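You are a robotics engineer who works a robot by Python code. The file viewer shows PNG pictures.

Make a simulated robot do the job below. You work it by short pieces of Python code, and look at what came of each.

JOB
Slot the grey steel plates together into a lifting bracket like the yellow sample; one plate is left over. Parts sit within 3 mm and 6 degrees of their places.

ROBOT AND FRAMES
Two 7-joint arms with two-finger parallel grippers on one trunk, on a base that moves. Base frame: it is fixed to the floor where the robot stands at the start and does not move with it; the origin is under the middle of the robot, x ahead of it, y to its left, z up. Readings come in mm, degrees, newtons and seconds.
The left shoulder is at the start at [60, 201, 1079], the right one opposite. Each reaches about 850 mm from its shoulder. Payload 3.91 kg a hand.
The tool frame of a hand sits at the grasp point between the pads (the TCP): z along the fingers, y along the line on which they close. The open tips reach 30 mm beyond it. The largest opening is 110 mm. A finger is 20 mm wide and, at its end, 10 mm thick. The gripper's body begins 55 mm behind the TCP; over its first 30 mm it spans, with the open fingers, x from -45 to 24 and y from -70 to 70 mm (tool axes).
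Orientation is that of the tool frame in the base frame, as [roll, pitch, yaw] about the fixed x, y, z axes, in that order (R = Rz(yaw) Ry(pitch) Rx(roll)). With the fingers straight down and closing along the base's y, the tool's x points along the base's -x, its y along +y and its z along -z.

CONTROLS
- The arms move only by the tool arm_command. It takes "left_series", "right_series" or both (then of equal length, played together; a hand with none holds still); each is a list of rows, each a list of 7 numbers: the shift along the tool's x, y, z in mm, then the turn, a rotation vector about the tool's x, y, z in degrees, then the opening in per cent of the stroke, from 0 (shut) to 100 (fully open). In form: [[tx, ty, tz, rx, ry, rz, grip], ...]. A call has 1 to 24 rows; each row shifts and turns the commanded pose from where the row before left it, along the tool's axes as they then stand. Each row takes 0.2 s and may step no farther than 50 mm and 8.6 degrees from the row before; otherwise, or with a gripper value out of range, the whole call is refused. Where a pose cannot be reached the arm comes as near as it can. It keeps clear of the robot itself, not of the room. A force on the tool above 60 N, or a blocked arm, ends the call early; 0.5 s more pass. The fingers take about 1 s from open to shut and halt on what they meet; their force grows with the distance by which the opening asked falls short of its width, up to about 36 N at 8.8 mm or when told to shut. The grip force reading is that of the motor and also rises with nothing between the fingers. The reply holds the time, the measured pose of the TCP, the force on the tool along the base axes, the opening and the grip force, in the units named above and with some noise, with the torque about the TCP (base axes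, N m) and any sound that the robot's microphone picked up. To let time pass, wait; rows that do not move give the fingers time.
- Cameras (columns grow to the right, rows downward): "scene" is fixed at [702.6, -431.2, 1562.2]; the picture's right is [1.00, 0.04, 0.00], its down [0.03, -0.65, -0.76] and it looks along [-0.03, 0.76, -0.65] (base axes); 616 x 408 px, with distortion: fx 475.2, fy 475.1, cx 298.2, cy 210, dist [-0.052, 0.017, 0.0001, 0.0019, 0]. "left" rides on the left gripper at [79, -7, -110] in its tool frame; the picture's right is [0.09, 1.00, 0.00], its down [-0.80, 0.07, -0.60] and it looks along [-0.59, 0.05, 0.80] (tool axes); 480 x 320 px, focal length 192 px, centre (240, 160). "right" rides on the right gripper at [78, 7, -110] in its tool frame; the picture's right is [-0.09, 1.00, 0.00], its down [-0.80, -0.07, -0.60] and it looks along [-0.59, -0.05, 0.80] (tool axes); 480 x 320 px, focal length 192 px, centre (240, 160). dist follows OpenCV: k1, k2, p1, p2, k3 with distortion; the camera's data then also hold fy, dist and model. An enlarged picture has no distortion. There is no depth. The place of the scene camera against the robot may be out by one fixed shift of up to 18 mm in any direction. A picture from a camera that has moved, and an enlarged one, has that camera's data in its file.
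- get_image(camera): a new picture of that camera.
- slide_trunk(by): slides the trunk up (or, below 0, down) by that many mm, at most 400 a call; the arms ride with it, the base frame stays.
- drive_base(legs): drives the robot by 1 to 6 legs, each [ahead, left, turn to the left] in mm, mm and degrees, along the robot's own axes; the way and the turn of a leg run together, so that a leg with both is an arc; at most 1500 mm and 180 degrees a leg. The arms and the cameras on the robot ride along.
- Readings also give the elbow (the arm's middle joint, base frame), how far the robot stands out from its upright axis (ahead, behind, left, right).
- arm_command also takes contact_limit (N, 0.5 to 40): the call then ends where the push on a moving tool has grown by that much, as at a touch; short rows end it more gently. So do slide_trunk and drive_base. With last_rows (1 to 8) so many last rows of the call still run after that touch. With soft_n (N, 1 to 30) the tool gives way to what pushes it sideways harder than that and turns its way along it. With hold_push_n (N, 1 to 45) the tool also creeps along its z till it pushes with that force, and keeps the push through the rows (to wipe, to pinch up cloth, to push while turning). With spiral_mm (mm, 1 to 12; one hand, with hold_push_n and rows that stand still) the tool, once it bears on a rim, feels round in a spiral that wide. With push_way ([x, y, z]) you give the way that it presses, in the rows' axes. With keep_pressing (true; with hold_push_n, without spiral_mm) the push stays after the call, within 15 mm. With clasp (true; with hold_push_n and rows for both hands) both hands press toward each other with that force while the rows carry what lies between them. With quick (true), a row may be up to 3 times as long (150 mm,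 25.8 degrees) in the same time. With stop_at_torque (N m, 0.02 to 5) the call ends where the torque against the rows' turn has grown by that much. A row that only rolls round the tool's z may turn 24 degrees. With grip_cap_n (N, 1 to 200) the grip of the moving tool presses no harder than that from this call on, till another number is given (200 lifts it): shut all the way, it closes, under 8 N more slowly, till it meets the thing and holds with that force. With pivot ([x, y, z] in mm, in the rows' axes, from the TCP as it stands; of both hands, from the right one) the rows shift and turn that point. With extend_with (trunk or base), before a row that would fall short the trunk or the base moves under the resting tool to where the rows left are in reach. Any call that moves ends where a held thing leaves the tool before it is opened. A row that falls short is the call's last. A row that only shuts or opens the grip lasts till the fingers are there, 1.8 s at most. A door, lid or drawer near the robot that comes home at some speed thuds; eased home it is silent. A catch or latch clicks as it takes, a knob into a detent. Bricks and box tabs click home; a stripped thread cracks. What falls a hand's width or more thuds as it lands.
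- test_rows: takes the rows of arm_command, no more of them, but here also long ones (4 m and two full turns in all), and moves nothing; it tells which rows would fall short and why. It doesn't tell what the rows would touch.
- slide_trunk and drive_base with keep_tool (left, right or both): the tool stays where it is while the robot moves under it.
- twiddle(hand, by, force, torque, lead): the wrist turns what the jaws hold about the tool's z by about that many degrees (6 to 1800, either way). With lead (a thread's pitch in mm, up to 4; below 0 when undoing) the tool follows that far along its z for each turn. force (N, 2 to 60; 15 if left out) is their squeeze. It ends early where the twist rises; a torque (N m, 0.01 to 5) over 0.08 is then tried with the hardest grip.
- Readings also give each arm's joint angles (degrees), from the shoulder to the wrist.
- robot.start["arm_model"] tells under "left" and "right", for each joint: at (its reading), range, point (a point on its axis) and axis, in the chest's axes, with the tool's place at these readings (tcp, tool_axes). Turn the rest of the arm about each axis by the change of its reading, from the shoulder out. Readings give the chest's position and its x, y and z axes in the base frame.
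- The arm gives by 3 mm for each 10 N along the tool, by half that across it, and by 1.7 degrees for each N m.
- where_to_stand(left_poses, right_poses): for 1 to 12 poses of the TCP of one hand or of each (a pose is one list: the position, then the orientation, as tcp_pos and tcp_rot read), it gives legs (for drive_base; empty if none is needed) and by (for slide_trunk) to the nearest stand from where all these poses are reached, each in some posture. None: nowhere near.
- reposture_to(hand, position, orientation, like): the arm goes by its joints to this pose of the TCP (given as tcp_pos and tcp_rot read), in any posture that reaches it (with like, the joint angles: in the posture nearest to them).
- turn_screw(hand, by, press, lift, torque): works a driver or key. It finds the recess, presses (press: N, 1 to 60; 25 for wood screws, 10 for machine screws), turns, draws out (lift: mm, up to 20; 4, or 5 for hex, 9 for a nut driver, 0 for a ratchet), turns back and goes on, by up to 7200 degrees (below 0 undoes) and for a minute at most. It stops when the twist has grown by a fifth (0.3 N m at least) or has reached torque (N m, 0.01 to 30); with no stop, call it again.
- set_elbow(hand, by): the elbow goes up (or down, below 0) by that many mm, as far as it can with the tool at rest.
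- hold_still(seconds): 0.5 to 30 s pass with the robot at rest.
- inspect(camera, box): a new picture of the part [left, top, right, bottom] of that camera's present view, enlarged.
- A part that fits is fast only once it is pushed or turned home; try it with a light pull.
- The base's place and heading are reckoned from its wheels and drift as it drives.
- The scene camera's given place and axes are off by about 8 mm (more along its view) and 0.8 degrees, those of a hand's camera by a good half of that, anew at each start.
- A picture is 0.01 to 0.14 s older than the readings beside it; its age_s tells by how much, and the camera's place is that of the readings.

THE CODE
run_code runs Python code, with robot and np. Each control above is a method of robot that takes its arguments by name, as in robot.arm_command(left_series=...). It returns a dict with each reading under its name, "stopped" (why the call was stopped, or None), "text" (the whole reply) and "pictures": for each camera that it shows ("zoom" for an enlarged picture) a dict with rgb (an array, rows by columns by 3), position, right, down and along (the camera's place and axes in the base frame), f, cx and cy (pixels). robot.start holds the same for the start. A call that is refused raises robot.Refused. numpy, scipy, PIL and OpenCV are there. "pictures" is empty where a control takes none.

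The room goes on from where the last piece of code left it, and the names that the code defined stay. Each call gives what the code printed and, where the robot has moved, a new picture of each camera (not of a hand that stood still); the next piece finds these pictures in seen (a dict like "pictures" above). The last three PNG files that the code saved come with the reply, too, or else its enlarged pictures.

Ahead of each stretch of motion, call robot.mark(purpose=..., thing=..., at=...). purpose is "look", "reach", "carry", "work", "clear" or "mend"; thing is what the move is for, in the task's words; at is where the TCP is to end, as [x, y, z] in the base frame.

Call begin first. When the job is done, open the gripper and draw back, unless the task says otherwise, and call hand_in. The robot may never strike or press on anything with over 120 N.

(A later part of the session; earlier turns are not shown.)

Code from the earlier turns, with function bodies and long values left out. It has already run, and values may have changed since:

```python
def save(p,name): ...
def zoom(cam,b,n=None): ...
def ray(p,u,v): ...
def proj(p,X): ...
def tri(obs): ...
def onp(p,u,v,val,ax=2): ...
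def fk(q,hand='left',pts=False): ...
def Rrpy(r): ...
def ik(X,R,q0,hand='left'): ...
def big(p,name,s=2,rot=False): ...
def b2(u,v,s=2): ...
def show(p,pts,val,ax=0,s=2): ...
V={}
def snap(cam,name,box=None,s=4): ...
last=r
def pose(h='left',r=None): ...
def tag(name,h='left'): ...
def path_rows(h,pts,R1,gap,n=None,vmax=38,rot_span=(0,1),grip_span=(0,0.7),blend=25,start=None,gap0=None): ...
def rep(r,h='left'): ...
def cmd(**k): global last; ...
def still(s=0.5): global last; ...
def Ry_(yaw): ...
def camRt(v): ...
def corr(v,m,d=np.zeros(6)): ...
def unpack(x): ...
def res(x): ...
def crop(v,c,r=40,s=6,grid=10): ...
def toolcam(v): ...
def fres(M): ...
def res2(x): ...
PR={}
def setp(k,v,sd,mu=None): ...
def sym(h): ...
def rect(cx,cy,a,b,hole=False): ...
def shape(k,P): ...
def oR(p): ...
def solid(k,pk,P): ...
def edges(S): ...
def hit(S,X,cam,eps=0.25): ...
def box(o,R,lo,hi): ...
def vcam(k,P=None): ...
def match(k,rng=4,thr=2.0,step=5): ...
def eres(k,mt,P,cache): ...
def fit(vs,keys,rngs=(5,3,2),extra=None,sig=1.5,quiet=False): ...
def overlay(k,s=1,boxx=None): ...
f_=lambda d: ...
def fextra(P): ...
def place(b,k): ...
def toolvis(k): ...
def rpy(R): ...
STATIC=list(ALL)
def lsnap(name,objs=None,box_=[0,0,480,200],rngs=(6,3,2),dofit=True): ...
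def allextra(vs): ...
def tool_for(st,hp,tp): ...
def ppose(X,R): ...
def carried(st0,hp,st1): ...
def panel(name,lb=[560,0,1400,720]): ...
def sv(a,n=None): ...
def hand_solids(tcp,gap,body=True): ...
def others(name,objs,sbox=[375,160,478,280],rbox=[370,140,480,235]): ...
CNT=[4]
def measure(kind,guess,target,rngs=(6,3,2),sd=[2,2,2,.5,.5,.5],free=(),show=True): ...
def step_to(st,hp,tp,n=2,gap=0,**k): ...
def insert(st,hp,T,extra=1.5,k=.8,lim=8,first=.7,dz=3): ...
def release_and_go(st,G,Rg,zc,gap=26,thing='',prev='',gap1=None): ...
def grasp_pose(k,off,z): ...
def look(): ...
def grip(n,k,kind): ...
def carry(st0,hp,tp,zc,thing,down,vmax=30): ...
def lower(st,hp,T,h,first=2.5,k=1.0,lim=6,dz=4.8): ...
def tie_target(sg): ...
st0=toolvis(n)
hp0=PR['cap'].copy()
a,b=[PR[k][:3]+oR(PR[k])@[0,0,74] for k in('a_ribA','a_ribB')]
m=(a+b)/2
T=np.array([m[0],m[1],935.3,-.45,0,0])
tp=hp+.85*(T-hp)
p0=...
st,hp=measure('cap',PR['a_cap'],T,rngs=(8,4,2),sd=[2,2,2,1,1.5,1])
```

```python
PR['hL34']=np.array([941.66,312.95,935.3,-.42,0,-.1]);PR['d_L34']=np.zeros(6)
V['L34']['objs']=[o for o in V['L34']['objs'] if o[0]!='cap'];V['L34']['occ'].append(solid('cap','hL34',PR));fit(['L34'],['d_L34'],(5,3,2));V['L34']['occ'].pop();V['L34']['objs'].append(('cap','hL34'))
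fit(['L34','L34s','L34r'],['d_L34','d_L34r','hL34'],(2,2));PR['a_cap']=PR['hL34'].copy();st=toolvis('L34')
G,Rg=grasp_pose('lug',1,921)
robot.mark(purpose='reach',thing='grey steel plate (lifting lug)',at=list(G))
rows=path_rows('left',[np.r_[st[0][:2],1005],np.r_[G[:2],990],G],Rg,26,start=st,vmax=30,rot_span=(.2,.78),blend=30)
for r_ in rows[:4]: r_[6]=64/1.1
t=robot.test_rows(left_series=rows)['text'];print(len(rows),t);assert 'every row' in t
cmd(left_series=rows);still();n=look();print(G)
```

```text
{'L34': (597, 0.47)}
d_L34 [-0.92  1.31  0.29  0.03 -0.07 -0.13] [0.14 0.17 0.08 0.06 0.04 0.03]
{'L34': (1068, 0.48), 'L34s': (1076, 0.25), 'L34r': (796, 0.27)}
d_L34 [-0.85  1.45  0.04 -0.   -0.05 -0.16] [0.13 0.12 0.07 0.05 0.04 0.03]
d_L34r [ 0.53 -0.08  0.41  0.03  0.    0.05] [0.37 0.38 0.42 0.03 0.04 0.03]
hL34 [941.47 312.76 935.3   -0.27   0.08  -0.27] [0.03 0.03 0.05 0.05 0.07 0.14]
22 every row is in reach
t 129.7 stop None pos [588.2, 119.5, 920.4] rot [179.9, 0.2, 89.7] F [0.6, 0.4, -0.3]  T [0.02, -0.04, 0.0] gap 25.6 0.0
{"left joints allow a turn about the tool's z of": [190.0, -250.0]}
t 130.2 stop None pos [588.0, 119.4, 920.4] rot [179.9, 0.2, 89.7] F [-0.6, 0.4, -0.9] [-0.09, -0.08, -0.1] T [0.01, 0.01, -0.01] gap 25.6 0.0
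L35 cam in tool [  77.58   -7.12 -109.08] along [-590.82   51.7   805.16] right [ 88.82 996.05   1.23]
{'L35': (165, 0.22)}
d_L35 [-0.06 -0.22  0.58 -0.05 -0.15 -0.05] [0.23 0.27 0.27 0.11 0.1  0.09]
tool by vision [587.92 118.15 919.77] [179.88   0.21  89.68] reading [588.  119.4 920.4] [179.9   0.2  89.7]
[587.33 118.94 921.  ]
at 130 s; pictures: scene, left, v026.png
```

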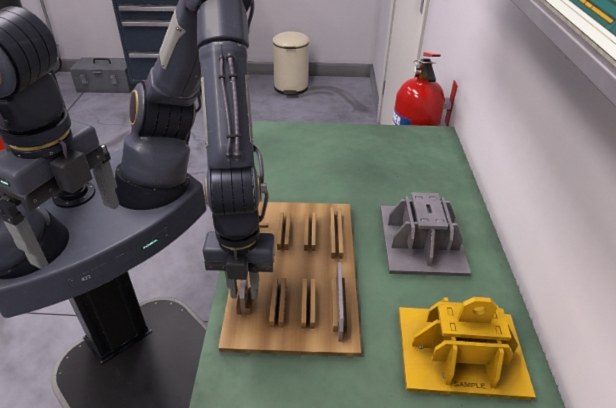

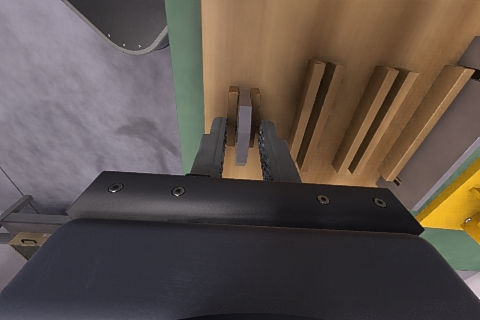

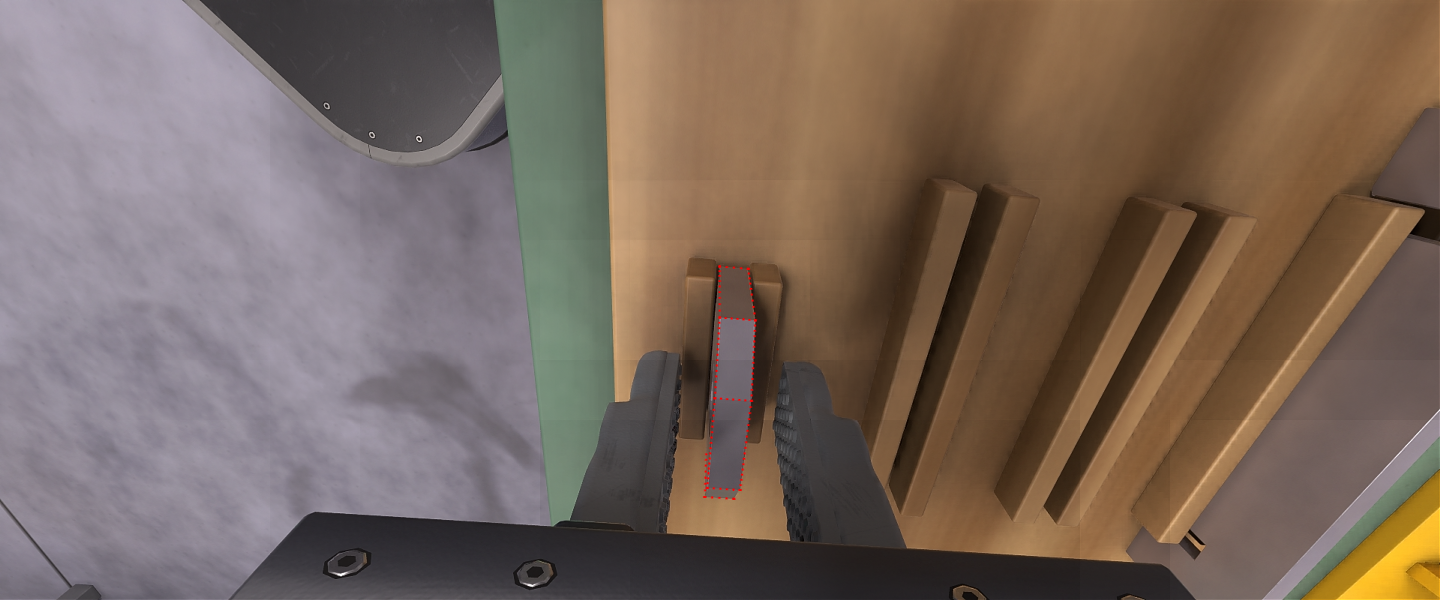

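```python
cmd(left_series=[[0,-0.5,0,0,0,0,14],[0,0,0,0,0,0,0]]);still()
assert 6<last['left_finger_gap']<9
CNT[0]+=1;n='L%d'%CNT[0];lsnap(n,rngs=(8,4,2));st0=toolvis(n);hp0=PR['lug'].copy();print(st0[1].T@(hp0[:3]-st0[0]))
STATIC.remove(('lug','lug'))
T=np.r_[PR['a_cap'][:4],0,0]
carry(st0,hp0,T+[0,0,13,0,0,0],1030,'grey steel plate (lifting lug)',13)
st,hp=measure('lug',carried(st0,hp0,pose()),T,rngs=(10,6,3,2),sd=[2,2,2,1,1,1])
```

```text
t 131.3 stop None pos [587.4, 118.3, 919.2] rot [180.0, 0.1, 89.7] F [-0.9, -0.4, -0.3]  T [0.0, -0.02, -0.03] gap 8.0 36.3
{"left joints allow a turn about the tool's z of": [190.0, -250.0]}
t 131.8 stop None pos [587.4, 118.3, 919.2] rot [180.0, 0.1, 89.7] F [-0.3, 0.5, 0.8] [0.18, 0.01, -0.45] T [-0.02, 0.02, -0.02] gap 8.0 36.4
L36 cam in tool [  78.86   -8.71 -110.14] along [-592.13   52.71  804.13] right [ 86.01 996.36  -1.95]
{'L36': (126, 0.21)}
d_L36 [ 1.38 -0.76  0.5  -0.05 -0.02  0.11] [0.27 0.29 0.29 0.11 0.1  0.12]
tool by vision [587.27 117.65 919.66] [179.92   0.19  89.68] reading [587.4 118.3 919.2] [180.    0.1  89.7]
[ 2.47 -0.02 53.14]
[ 941.45  310.47 1001.44] [179.97   0.19  89.62]
24 every row is in reach 28.839978893897275 0.005270058288922507
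t 137.2 stop None pos [939.9, 311.6, 1000.7] rot [180.0, 0.1, 89.7] F [-0.4, 0.1, -2.0]  T [0.0, -0.03, 0.05] gap 8.0 36.4
{"left joints allow a turn about the tool's z of": [110.0, -270.0]}
t 137.7 stop None pos [941.2, 313.4, 1001.8] rot [180.0, 0.1, 89.7] F [-0.5, -0.2, -1.5] [0.29, 0.34, -1.33] T [0.01, -0.01, 0.03] gap 8.0 36.0
L37 cam in tool [  77.87   -7.61 -110.04] along [-591.63   52.11  804.53] right [ 87.52 996.26  -0.15]
{'L37': (1002, 0.48), 'L37s': (1225, 0.25), 'L37r': (996, 0.27)}
L37 tool [ 941.46  312.8  1001.35] [-179.9     0.24   89.62] part [941.31 314.94 947.88  -0.47   0.01   0.16] 
  part-target [-0.16  2.18 12.58 -0.21  0.01  0.16]
at 138 s; pictures: scene, left, v027.png
```

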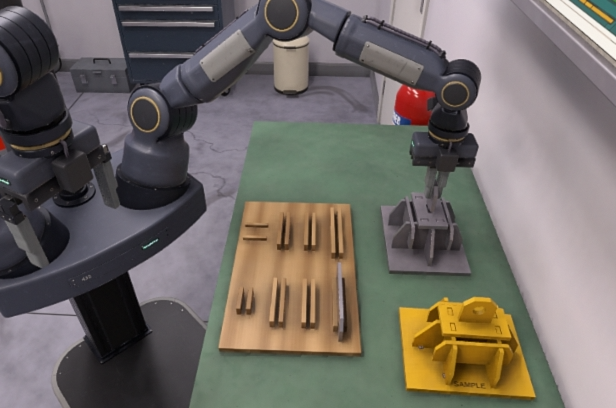

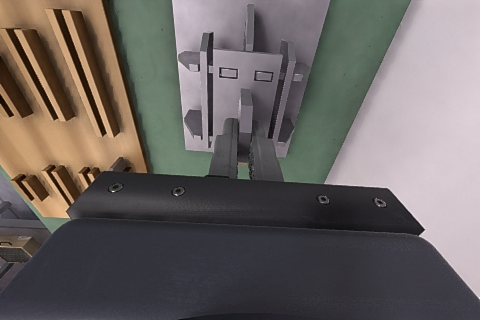

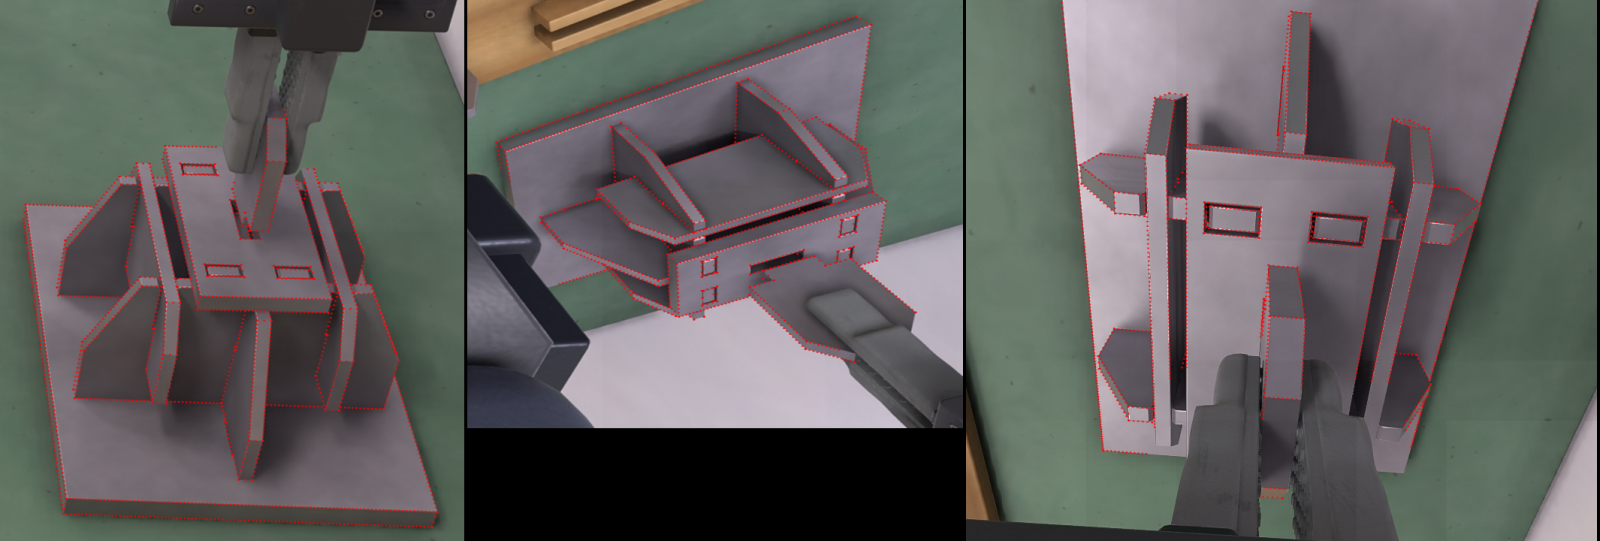

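```python
tp=hp+.85*(T-hp);tp[2]=T[2]+9.7
p0=pose();step_to(st,hp,tp);still()
st,hp=measure('lug',tp,T,rngs=(10,6,3,2),show=False)
if np.abs(hp-T)[:2].max()<1.0:
    p0=pose();insert(st,hp,T,k=.8,dz=3,first=.4,extra=1.2,lim=8);still()
    g=T.copy();g[2]=max(T[2],carried(p0,hp,pose())[2])
    st,hp=measure('lug',g,T,rngs=(8,5,3,2),sd=[2,2,2,1,1.5,1],show=False)
panel('L%d'%CNT[0])
```

```text
t 138.6 stop None pos [941.0, 310.4, 999.0] rot [180.0, 0.1, 89.7] F [0.1, -0.5, -1.5]  T [-0.03, 0.0, 0.0] gap 8.0 36.4
{"left joints allow a turn about the tool's z of": [110.0, -270.0]}
t 139.1 stop None pos [941.6, 310.4, 998.6] rot [180.0, 0.1, 89.7] F [0.0, -0.1, -1.4] [0.09, -0.21, -1.51] T [0.03, -0.02, -0.03] gap 8.0 35.5
L38 cam in tool [  78.17   -8.31 -109.64] along [-593.43   53.22  803.24] right [ 89.62 996.04   0.14]
{'L38': (1027, 0.47), 'L38s': (1220, 0.25), 'L38r': (983, 0.27)}
L38 tool [941.55 310.84 998.66] [-179.89    0.24   89.64] part [941.35 312.98 945.22  -0.45   0.     0.23] 
  part-target [-0.12  0.22  9.92 -0.18  0.    0.23]
t 140.6 stop None pos [941.2, 309.2, 989.1] rot [179.5, 0.1, 90.3] F [-0.4, -0.7, 1.7]  T [0.03, 0.01, 0.02] gap 8.0 36.5
{"left joints allow a turn about the tool's z of": [110.0, -270.0]}
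t 141.1 stop None pos [941.1, 309.2, 989.1] rot [179.5, 0.1, 90.3] F [0.3, -0.4, 1.8] [-0.55, -0.28, 2.18] T [-0.03, 0.04, 0.01] gap 8.0 36.1
L39 cam in tool [  78.45   -6.32 -110.9 ] along [-592.5    49.28  804.  ] right [ 85.47 996.38   2.05]
{'L39': (1045, 0.47), 'L39s': (1163, 0.25), 'L39r': (951, 0.26)}
L39 tool [941.52 310.28 989.2 ] [179.72   0.22  90.11] part [941.6  312.41 935.66   0.03   0.04  -0.07] 
  part-target [ 0.13 -0.35  0.36  0.29  0.04 -0.07]
at 141 s; pictures: scene, left, v028.png
```

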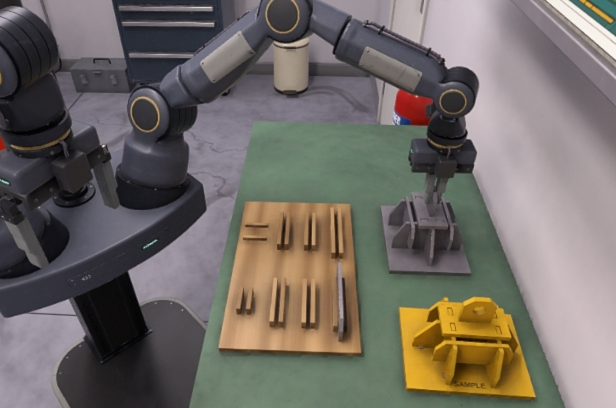

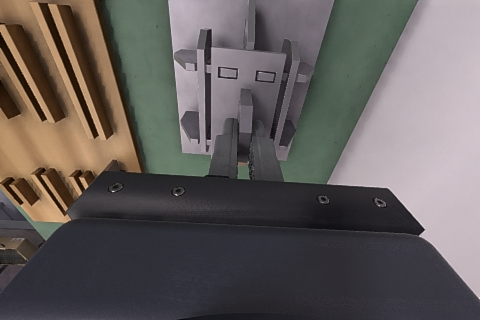

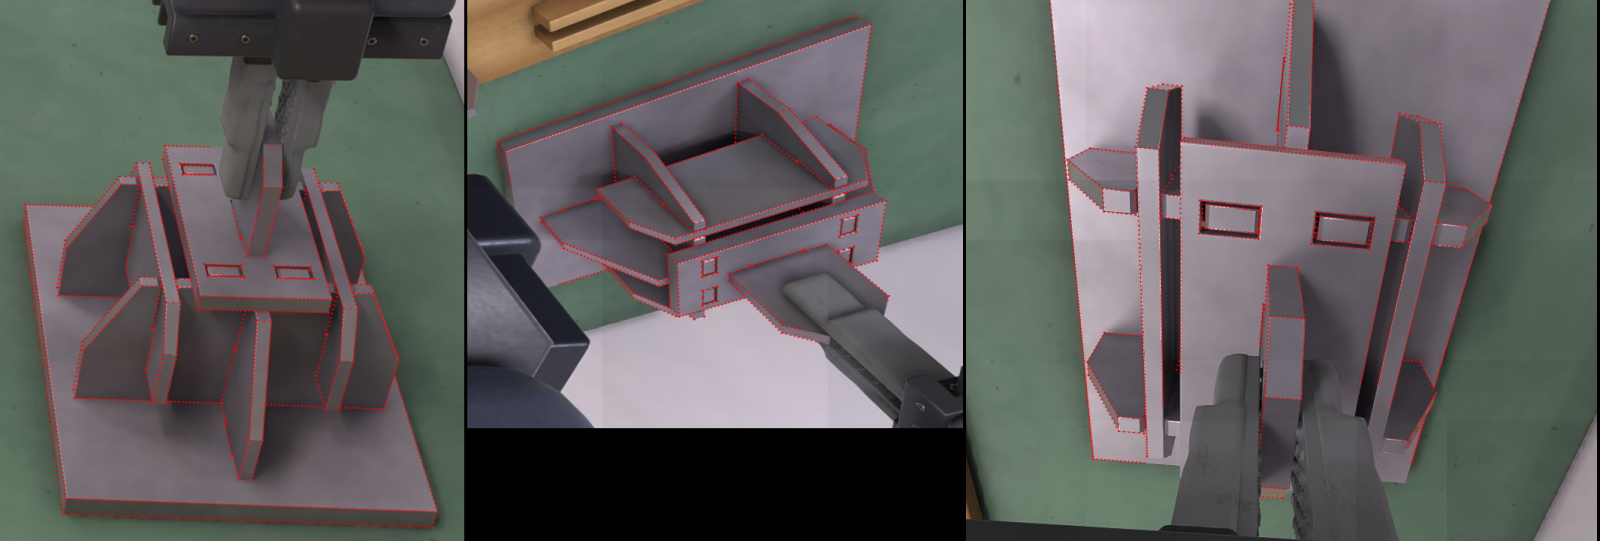

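```python
setp('a_lug',hp,[1,1,1,1,1,1]);STATIC.append(('lug','a_lug'))
E=[830,370,1130]
robot.mark(purpose='clear',thing='lifting bracket',at=E)
cmd(left_series=[[0,0,0,0,0,0,30]])
rows=path_rows('left',[np.r_[st[0][:2],1085],E],st[1],110,start=st,vmax=32,blend=35)
cmd(left_series=rows);still()
CNT[0]+=1;n='L%d'%CNT[0];lsnap(n);others(n,STATIC)
ks=['a_spine','a_ribA','a_ribB','a_tieA','a_tieB','a_cap','a_lug']
for k in ks: setp(k,PR[k],[2,2,2,2,2,2])
fit([n,n+'s',n+'r'],['d_'+n,'d_'+n+'r']+ks,(4,2),quiet=True)
for k in ks: print(k,PR[k]-place(PR['base'],k[2:]))
sv(np.hstack([V[n+'s']['rgb'],overlay(n+'s')]));sv(V[n]['rgb'])
```

```text
t 142.7 stop None pos [940.7, 308.8, 988.8] rot [179.6, 0.0, 90.2] F [0.0, 0.3, 0.1] [-0.09, 0.11, 0.76] T [0.01, 0.01, -0.02] gap 32.6 0.0
{"left joints allow a turn about the tool's z of": [110.0, -270.0]}
t 145.2 stop None pos [829.4, 369.3, 1128.1] rot [179.7, 0.0, 90.3] F [-0.1, 0.5, -0.1]  T [-0.02, -0.01, 0.02] gap 110.1 0.0
{"left joints allow a turn about the tool's z of": [110.0, -250.0]}
t 145.7 stop None pos [829.2, 369.3, 1128.4] rot [179.7, 0.0, 90.3] F [0.9, -0.5, 0.1] [-0.31, -0.13, 0.03] T [0.01, 0.01, 0.01] gap 110.1 0.0
L40 cam in tool [  79.25   -7.92 -108.64] along [-593.89   49.69  802.97] right [ 86.28 996.27   2.22]
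{'L40': (831, 0.26)}
d_L40 [ 0.81 -0.09  2.07  0.02 -0.    0.04] [0.39 0.32 0.25 0.05 0.06 0.04]
tool by vision [ 828.77  369.55 1128.99] [179.87   0.15  90.23] reading [ 829.2  369.3 1128.4] [179.7   0.   90.3]
{'L40': (836, 0.24), 'L40s': (1256, 0.26), 'L40r': (1004, 0.28)}
a_spine [-0.24 -0.53  0.44 -0.02 -0.05 -0.01]
a_ribA [-0.43 -0.05  0.15  0.16 -0.04 -0.03]
a_ribB [ 0.28 -0.26  0.38 -0.03 -0.28  0.02]
a_tieA [-0.06 -0.28  0.32  0.38  0.07 -0.11]
a_tieB [ 0.12 -0.04  0.23  0.36 -0.05 -0.12]
a_cap [-0.48 -0.07  0.04  0.55  0.1  -0.33]
a_lug [-0.12 -0.47  0.32  1.02 -0.18 -0.1 ]
at 146 s; pictures: scene, left, v029.png, v030.png
```

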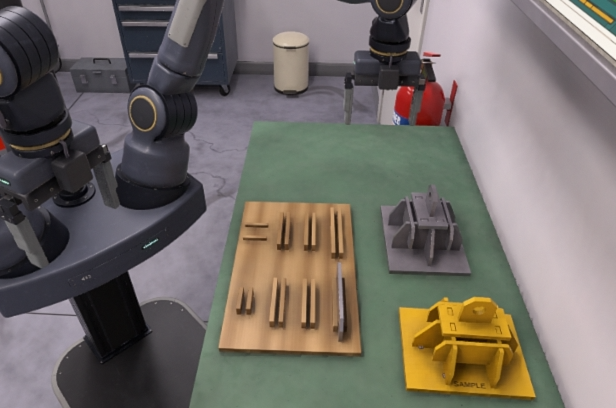

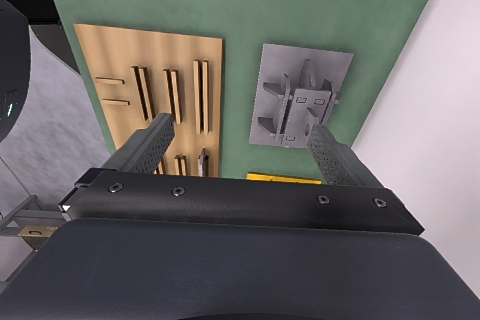

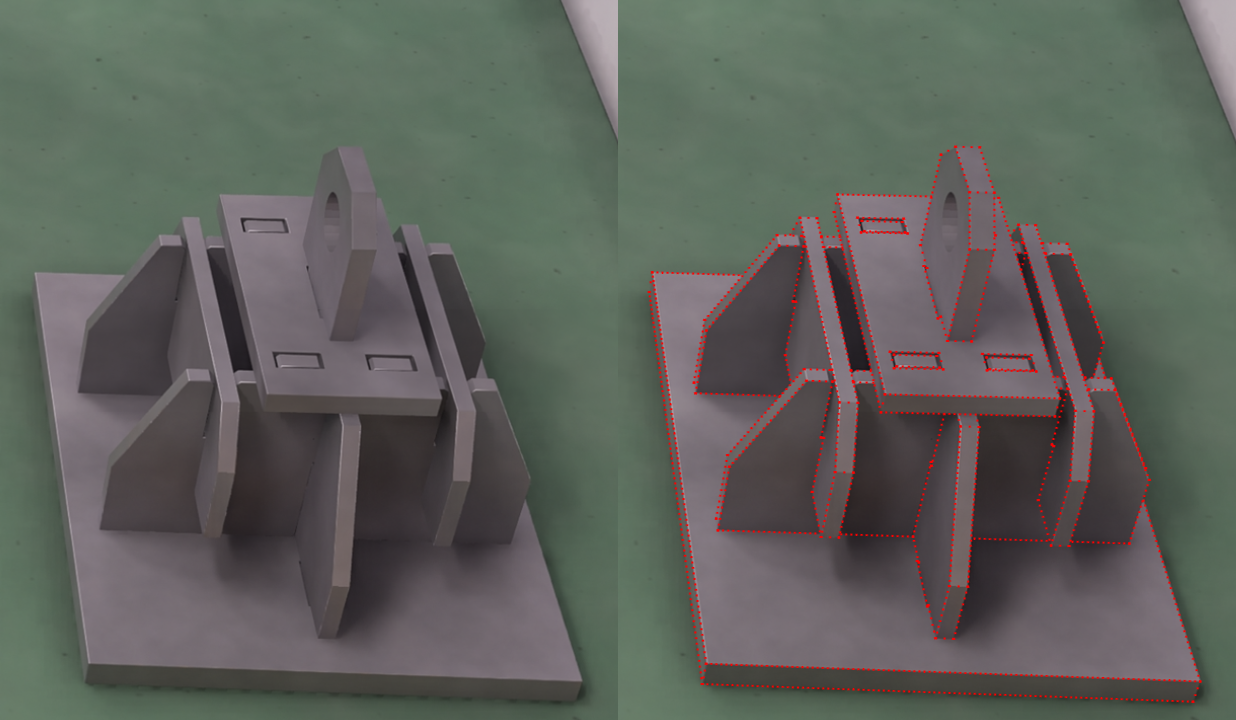

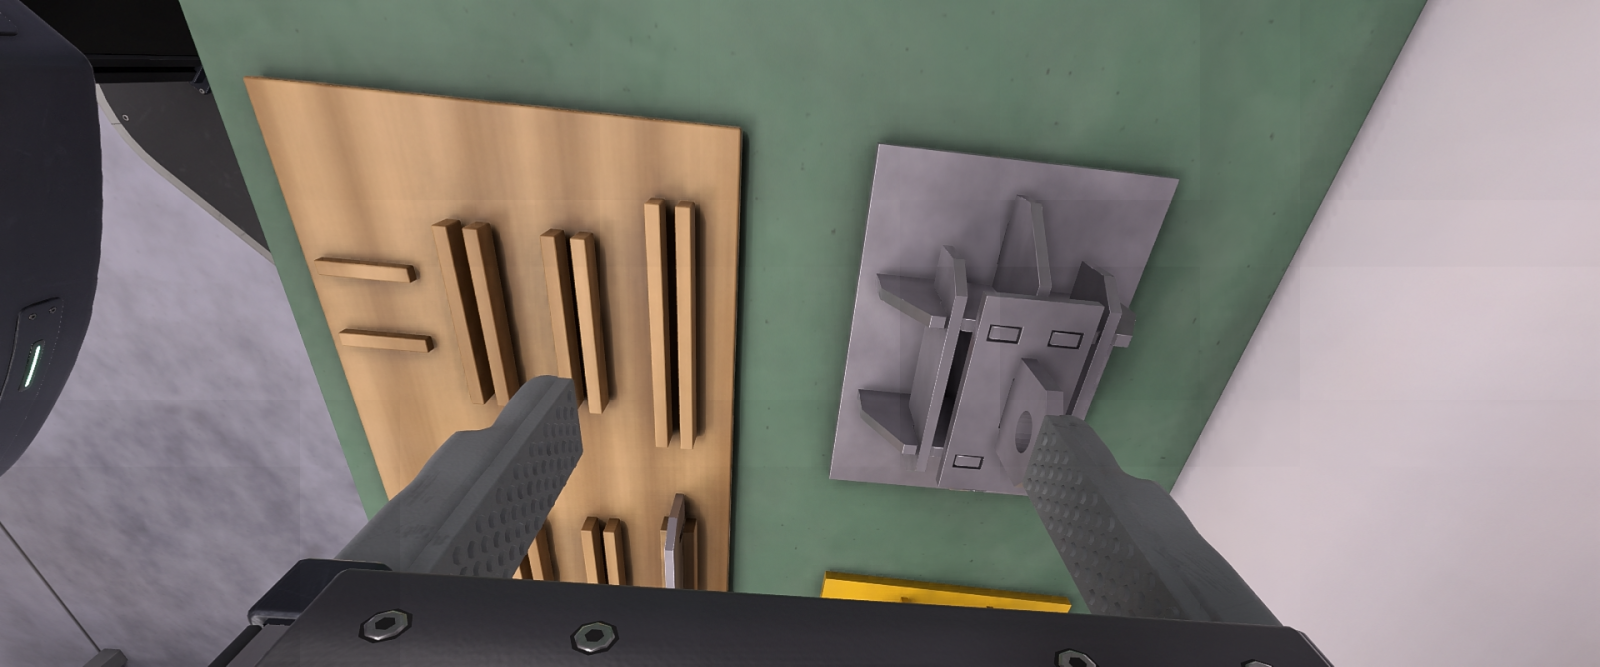

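Request:
hand_in()

```text
Handed in.
```

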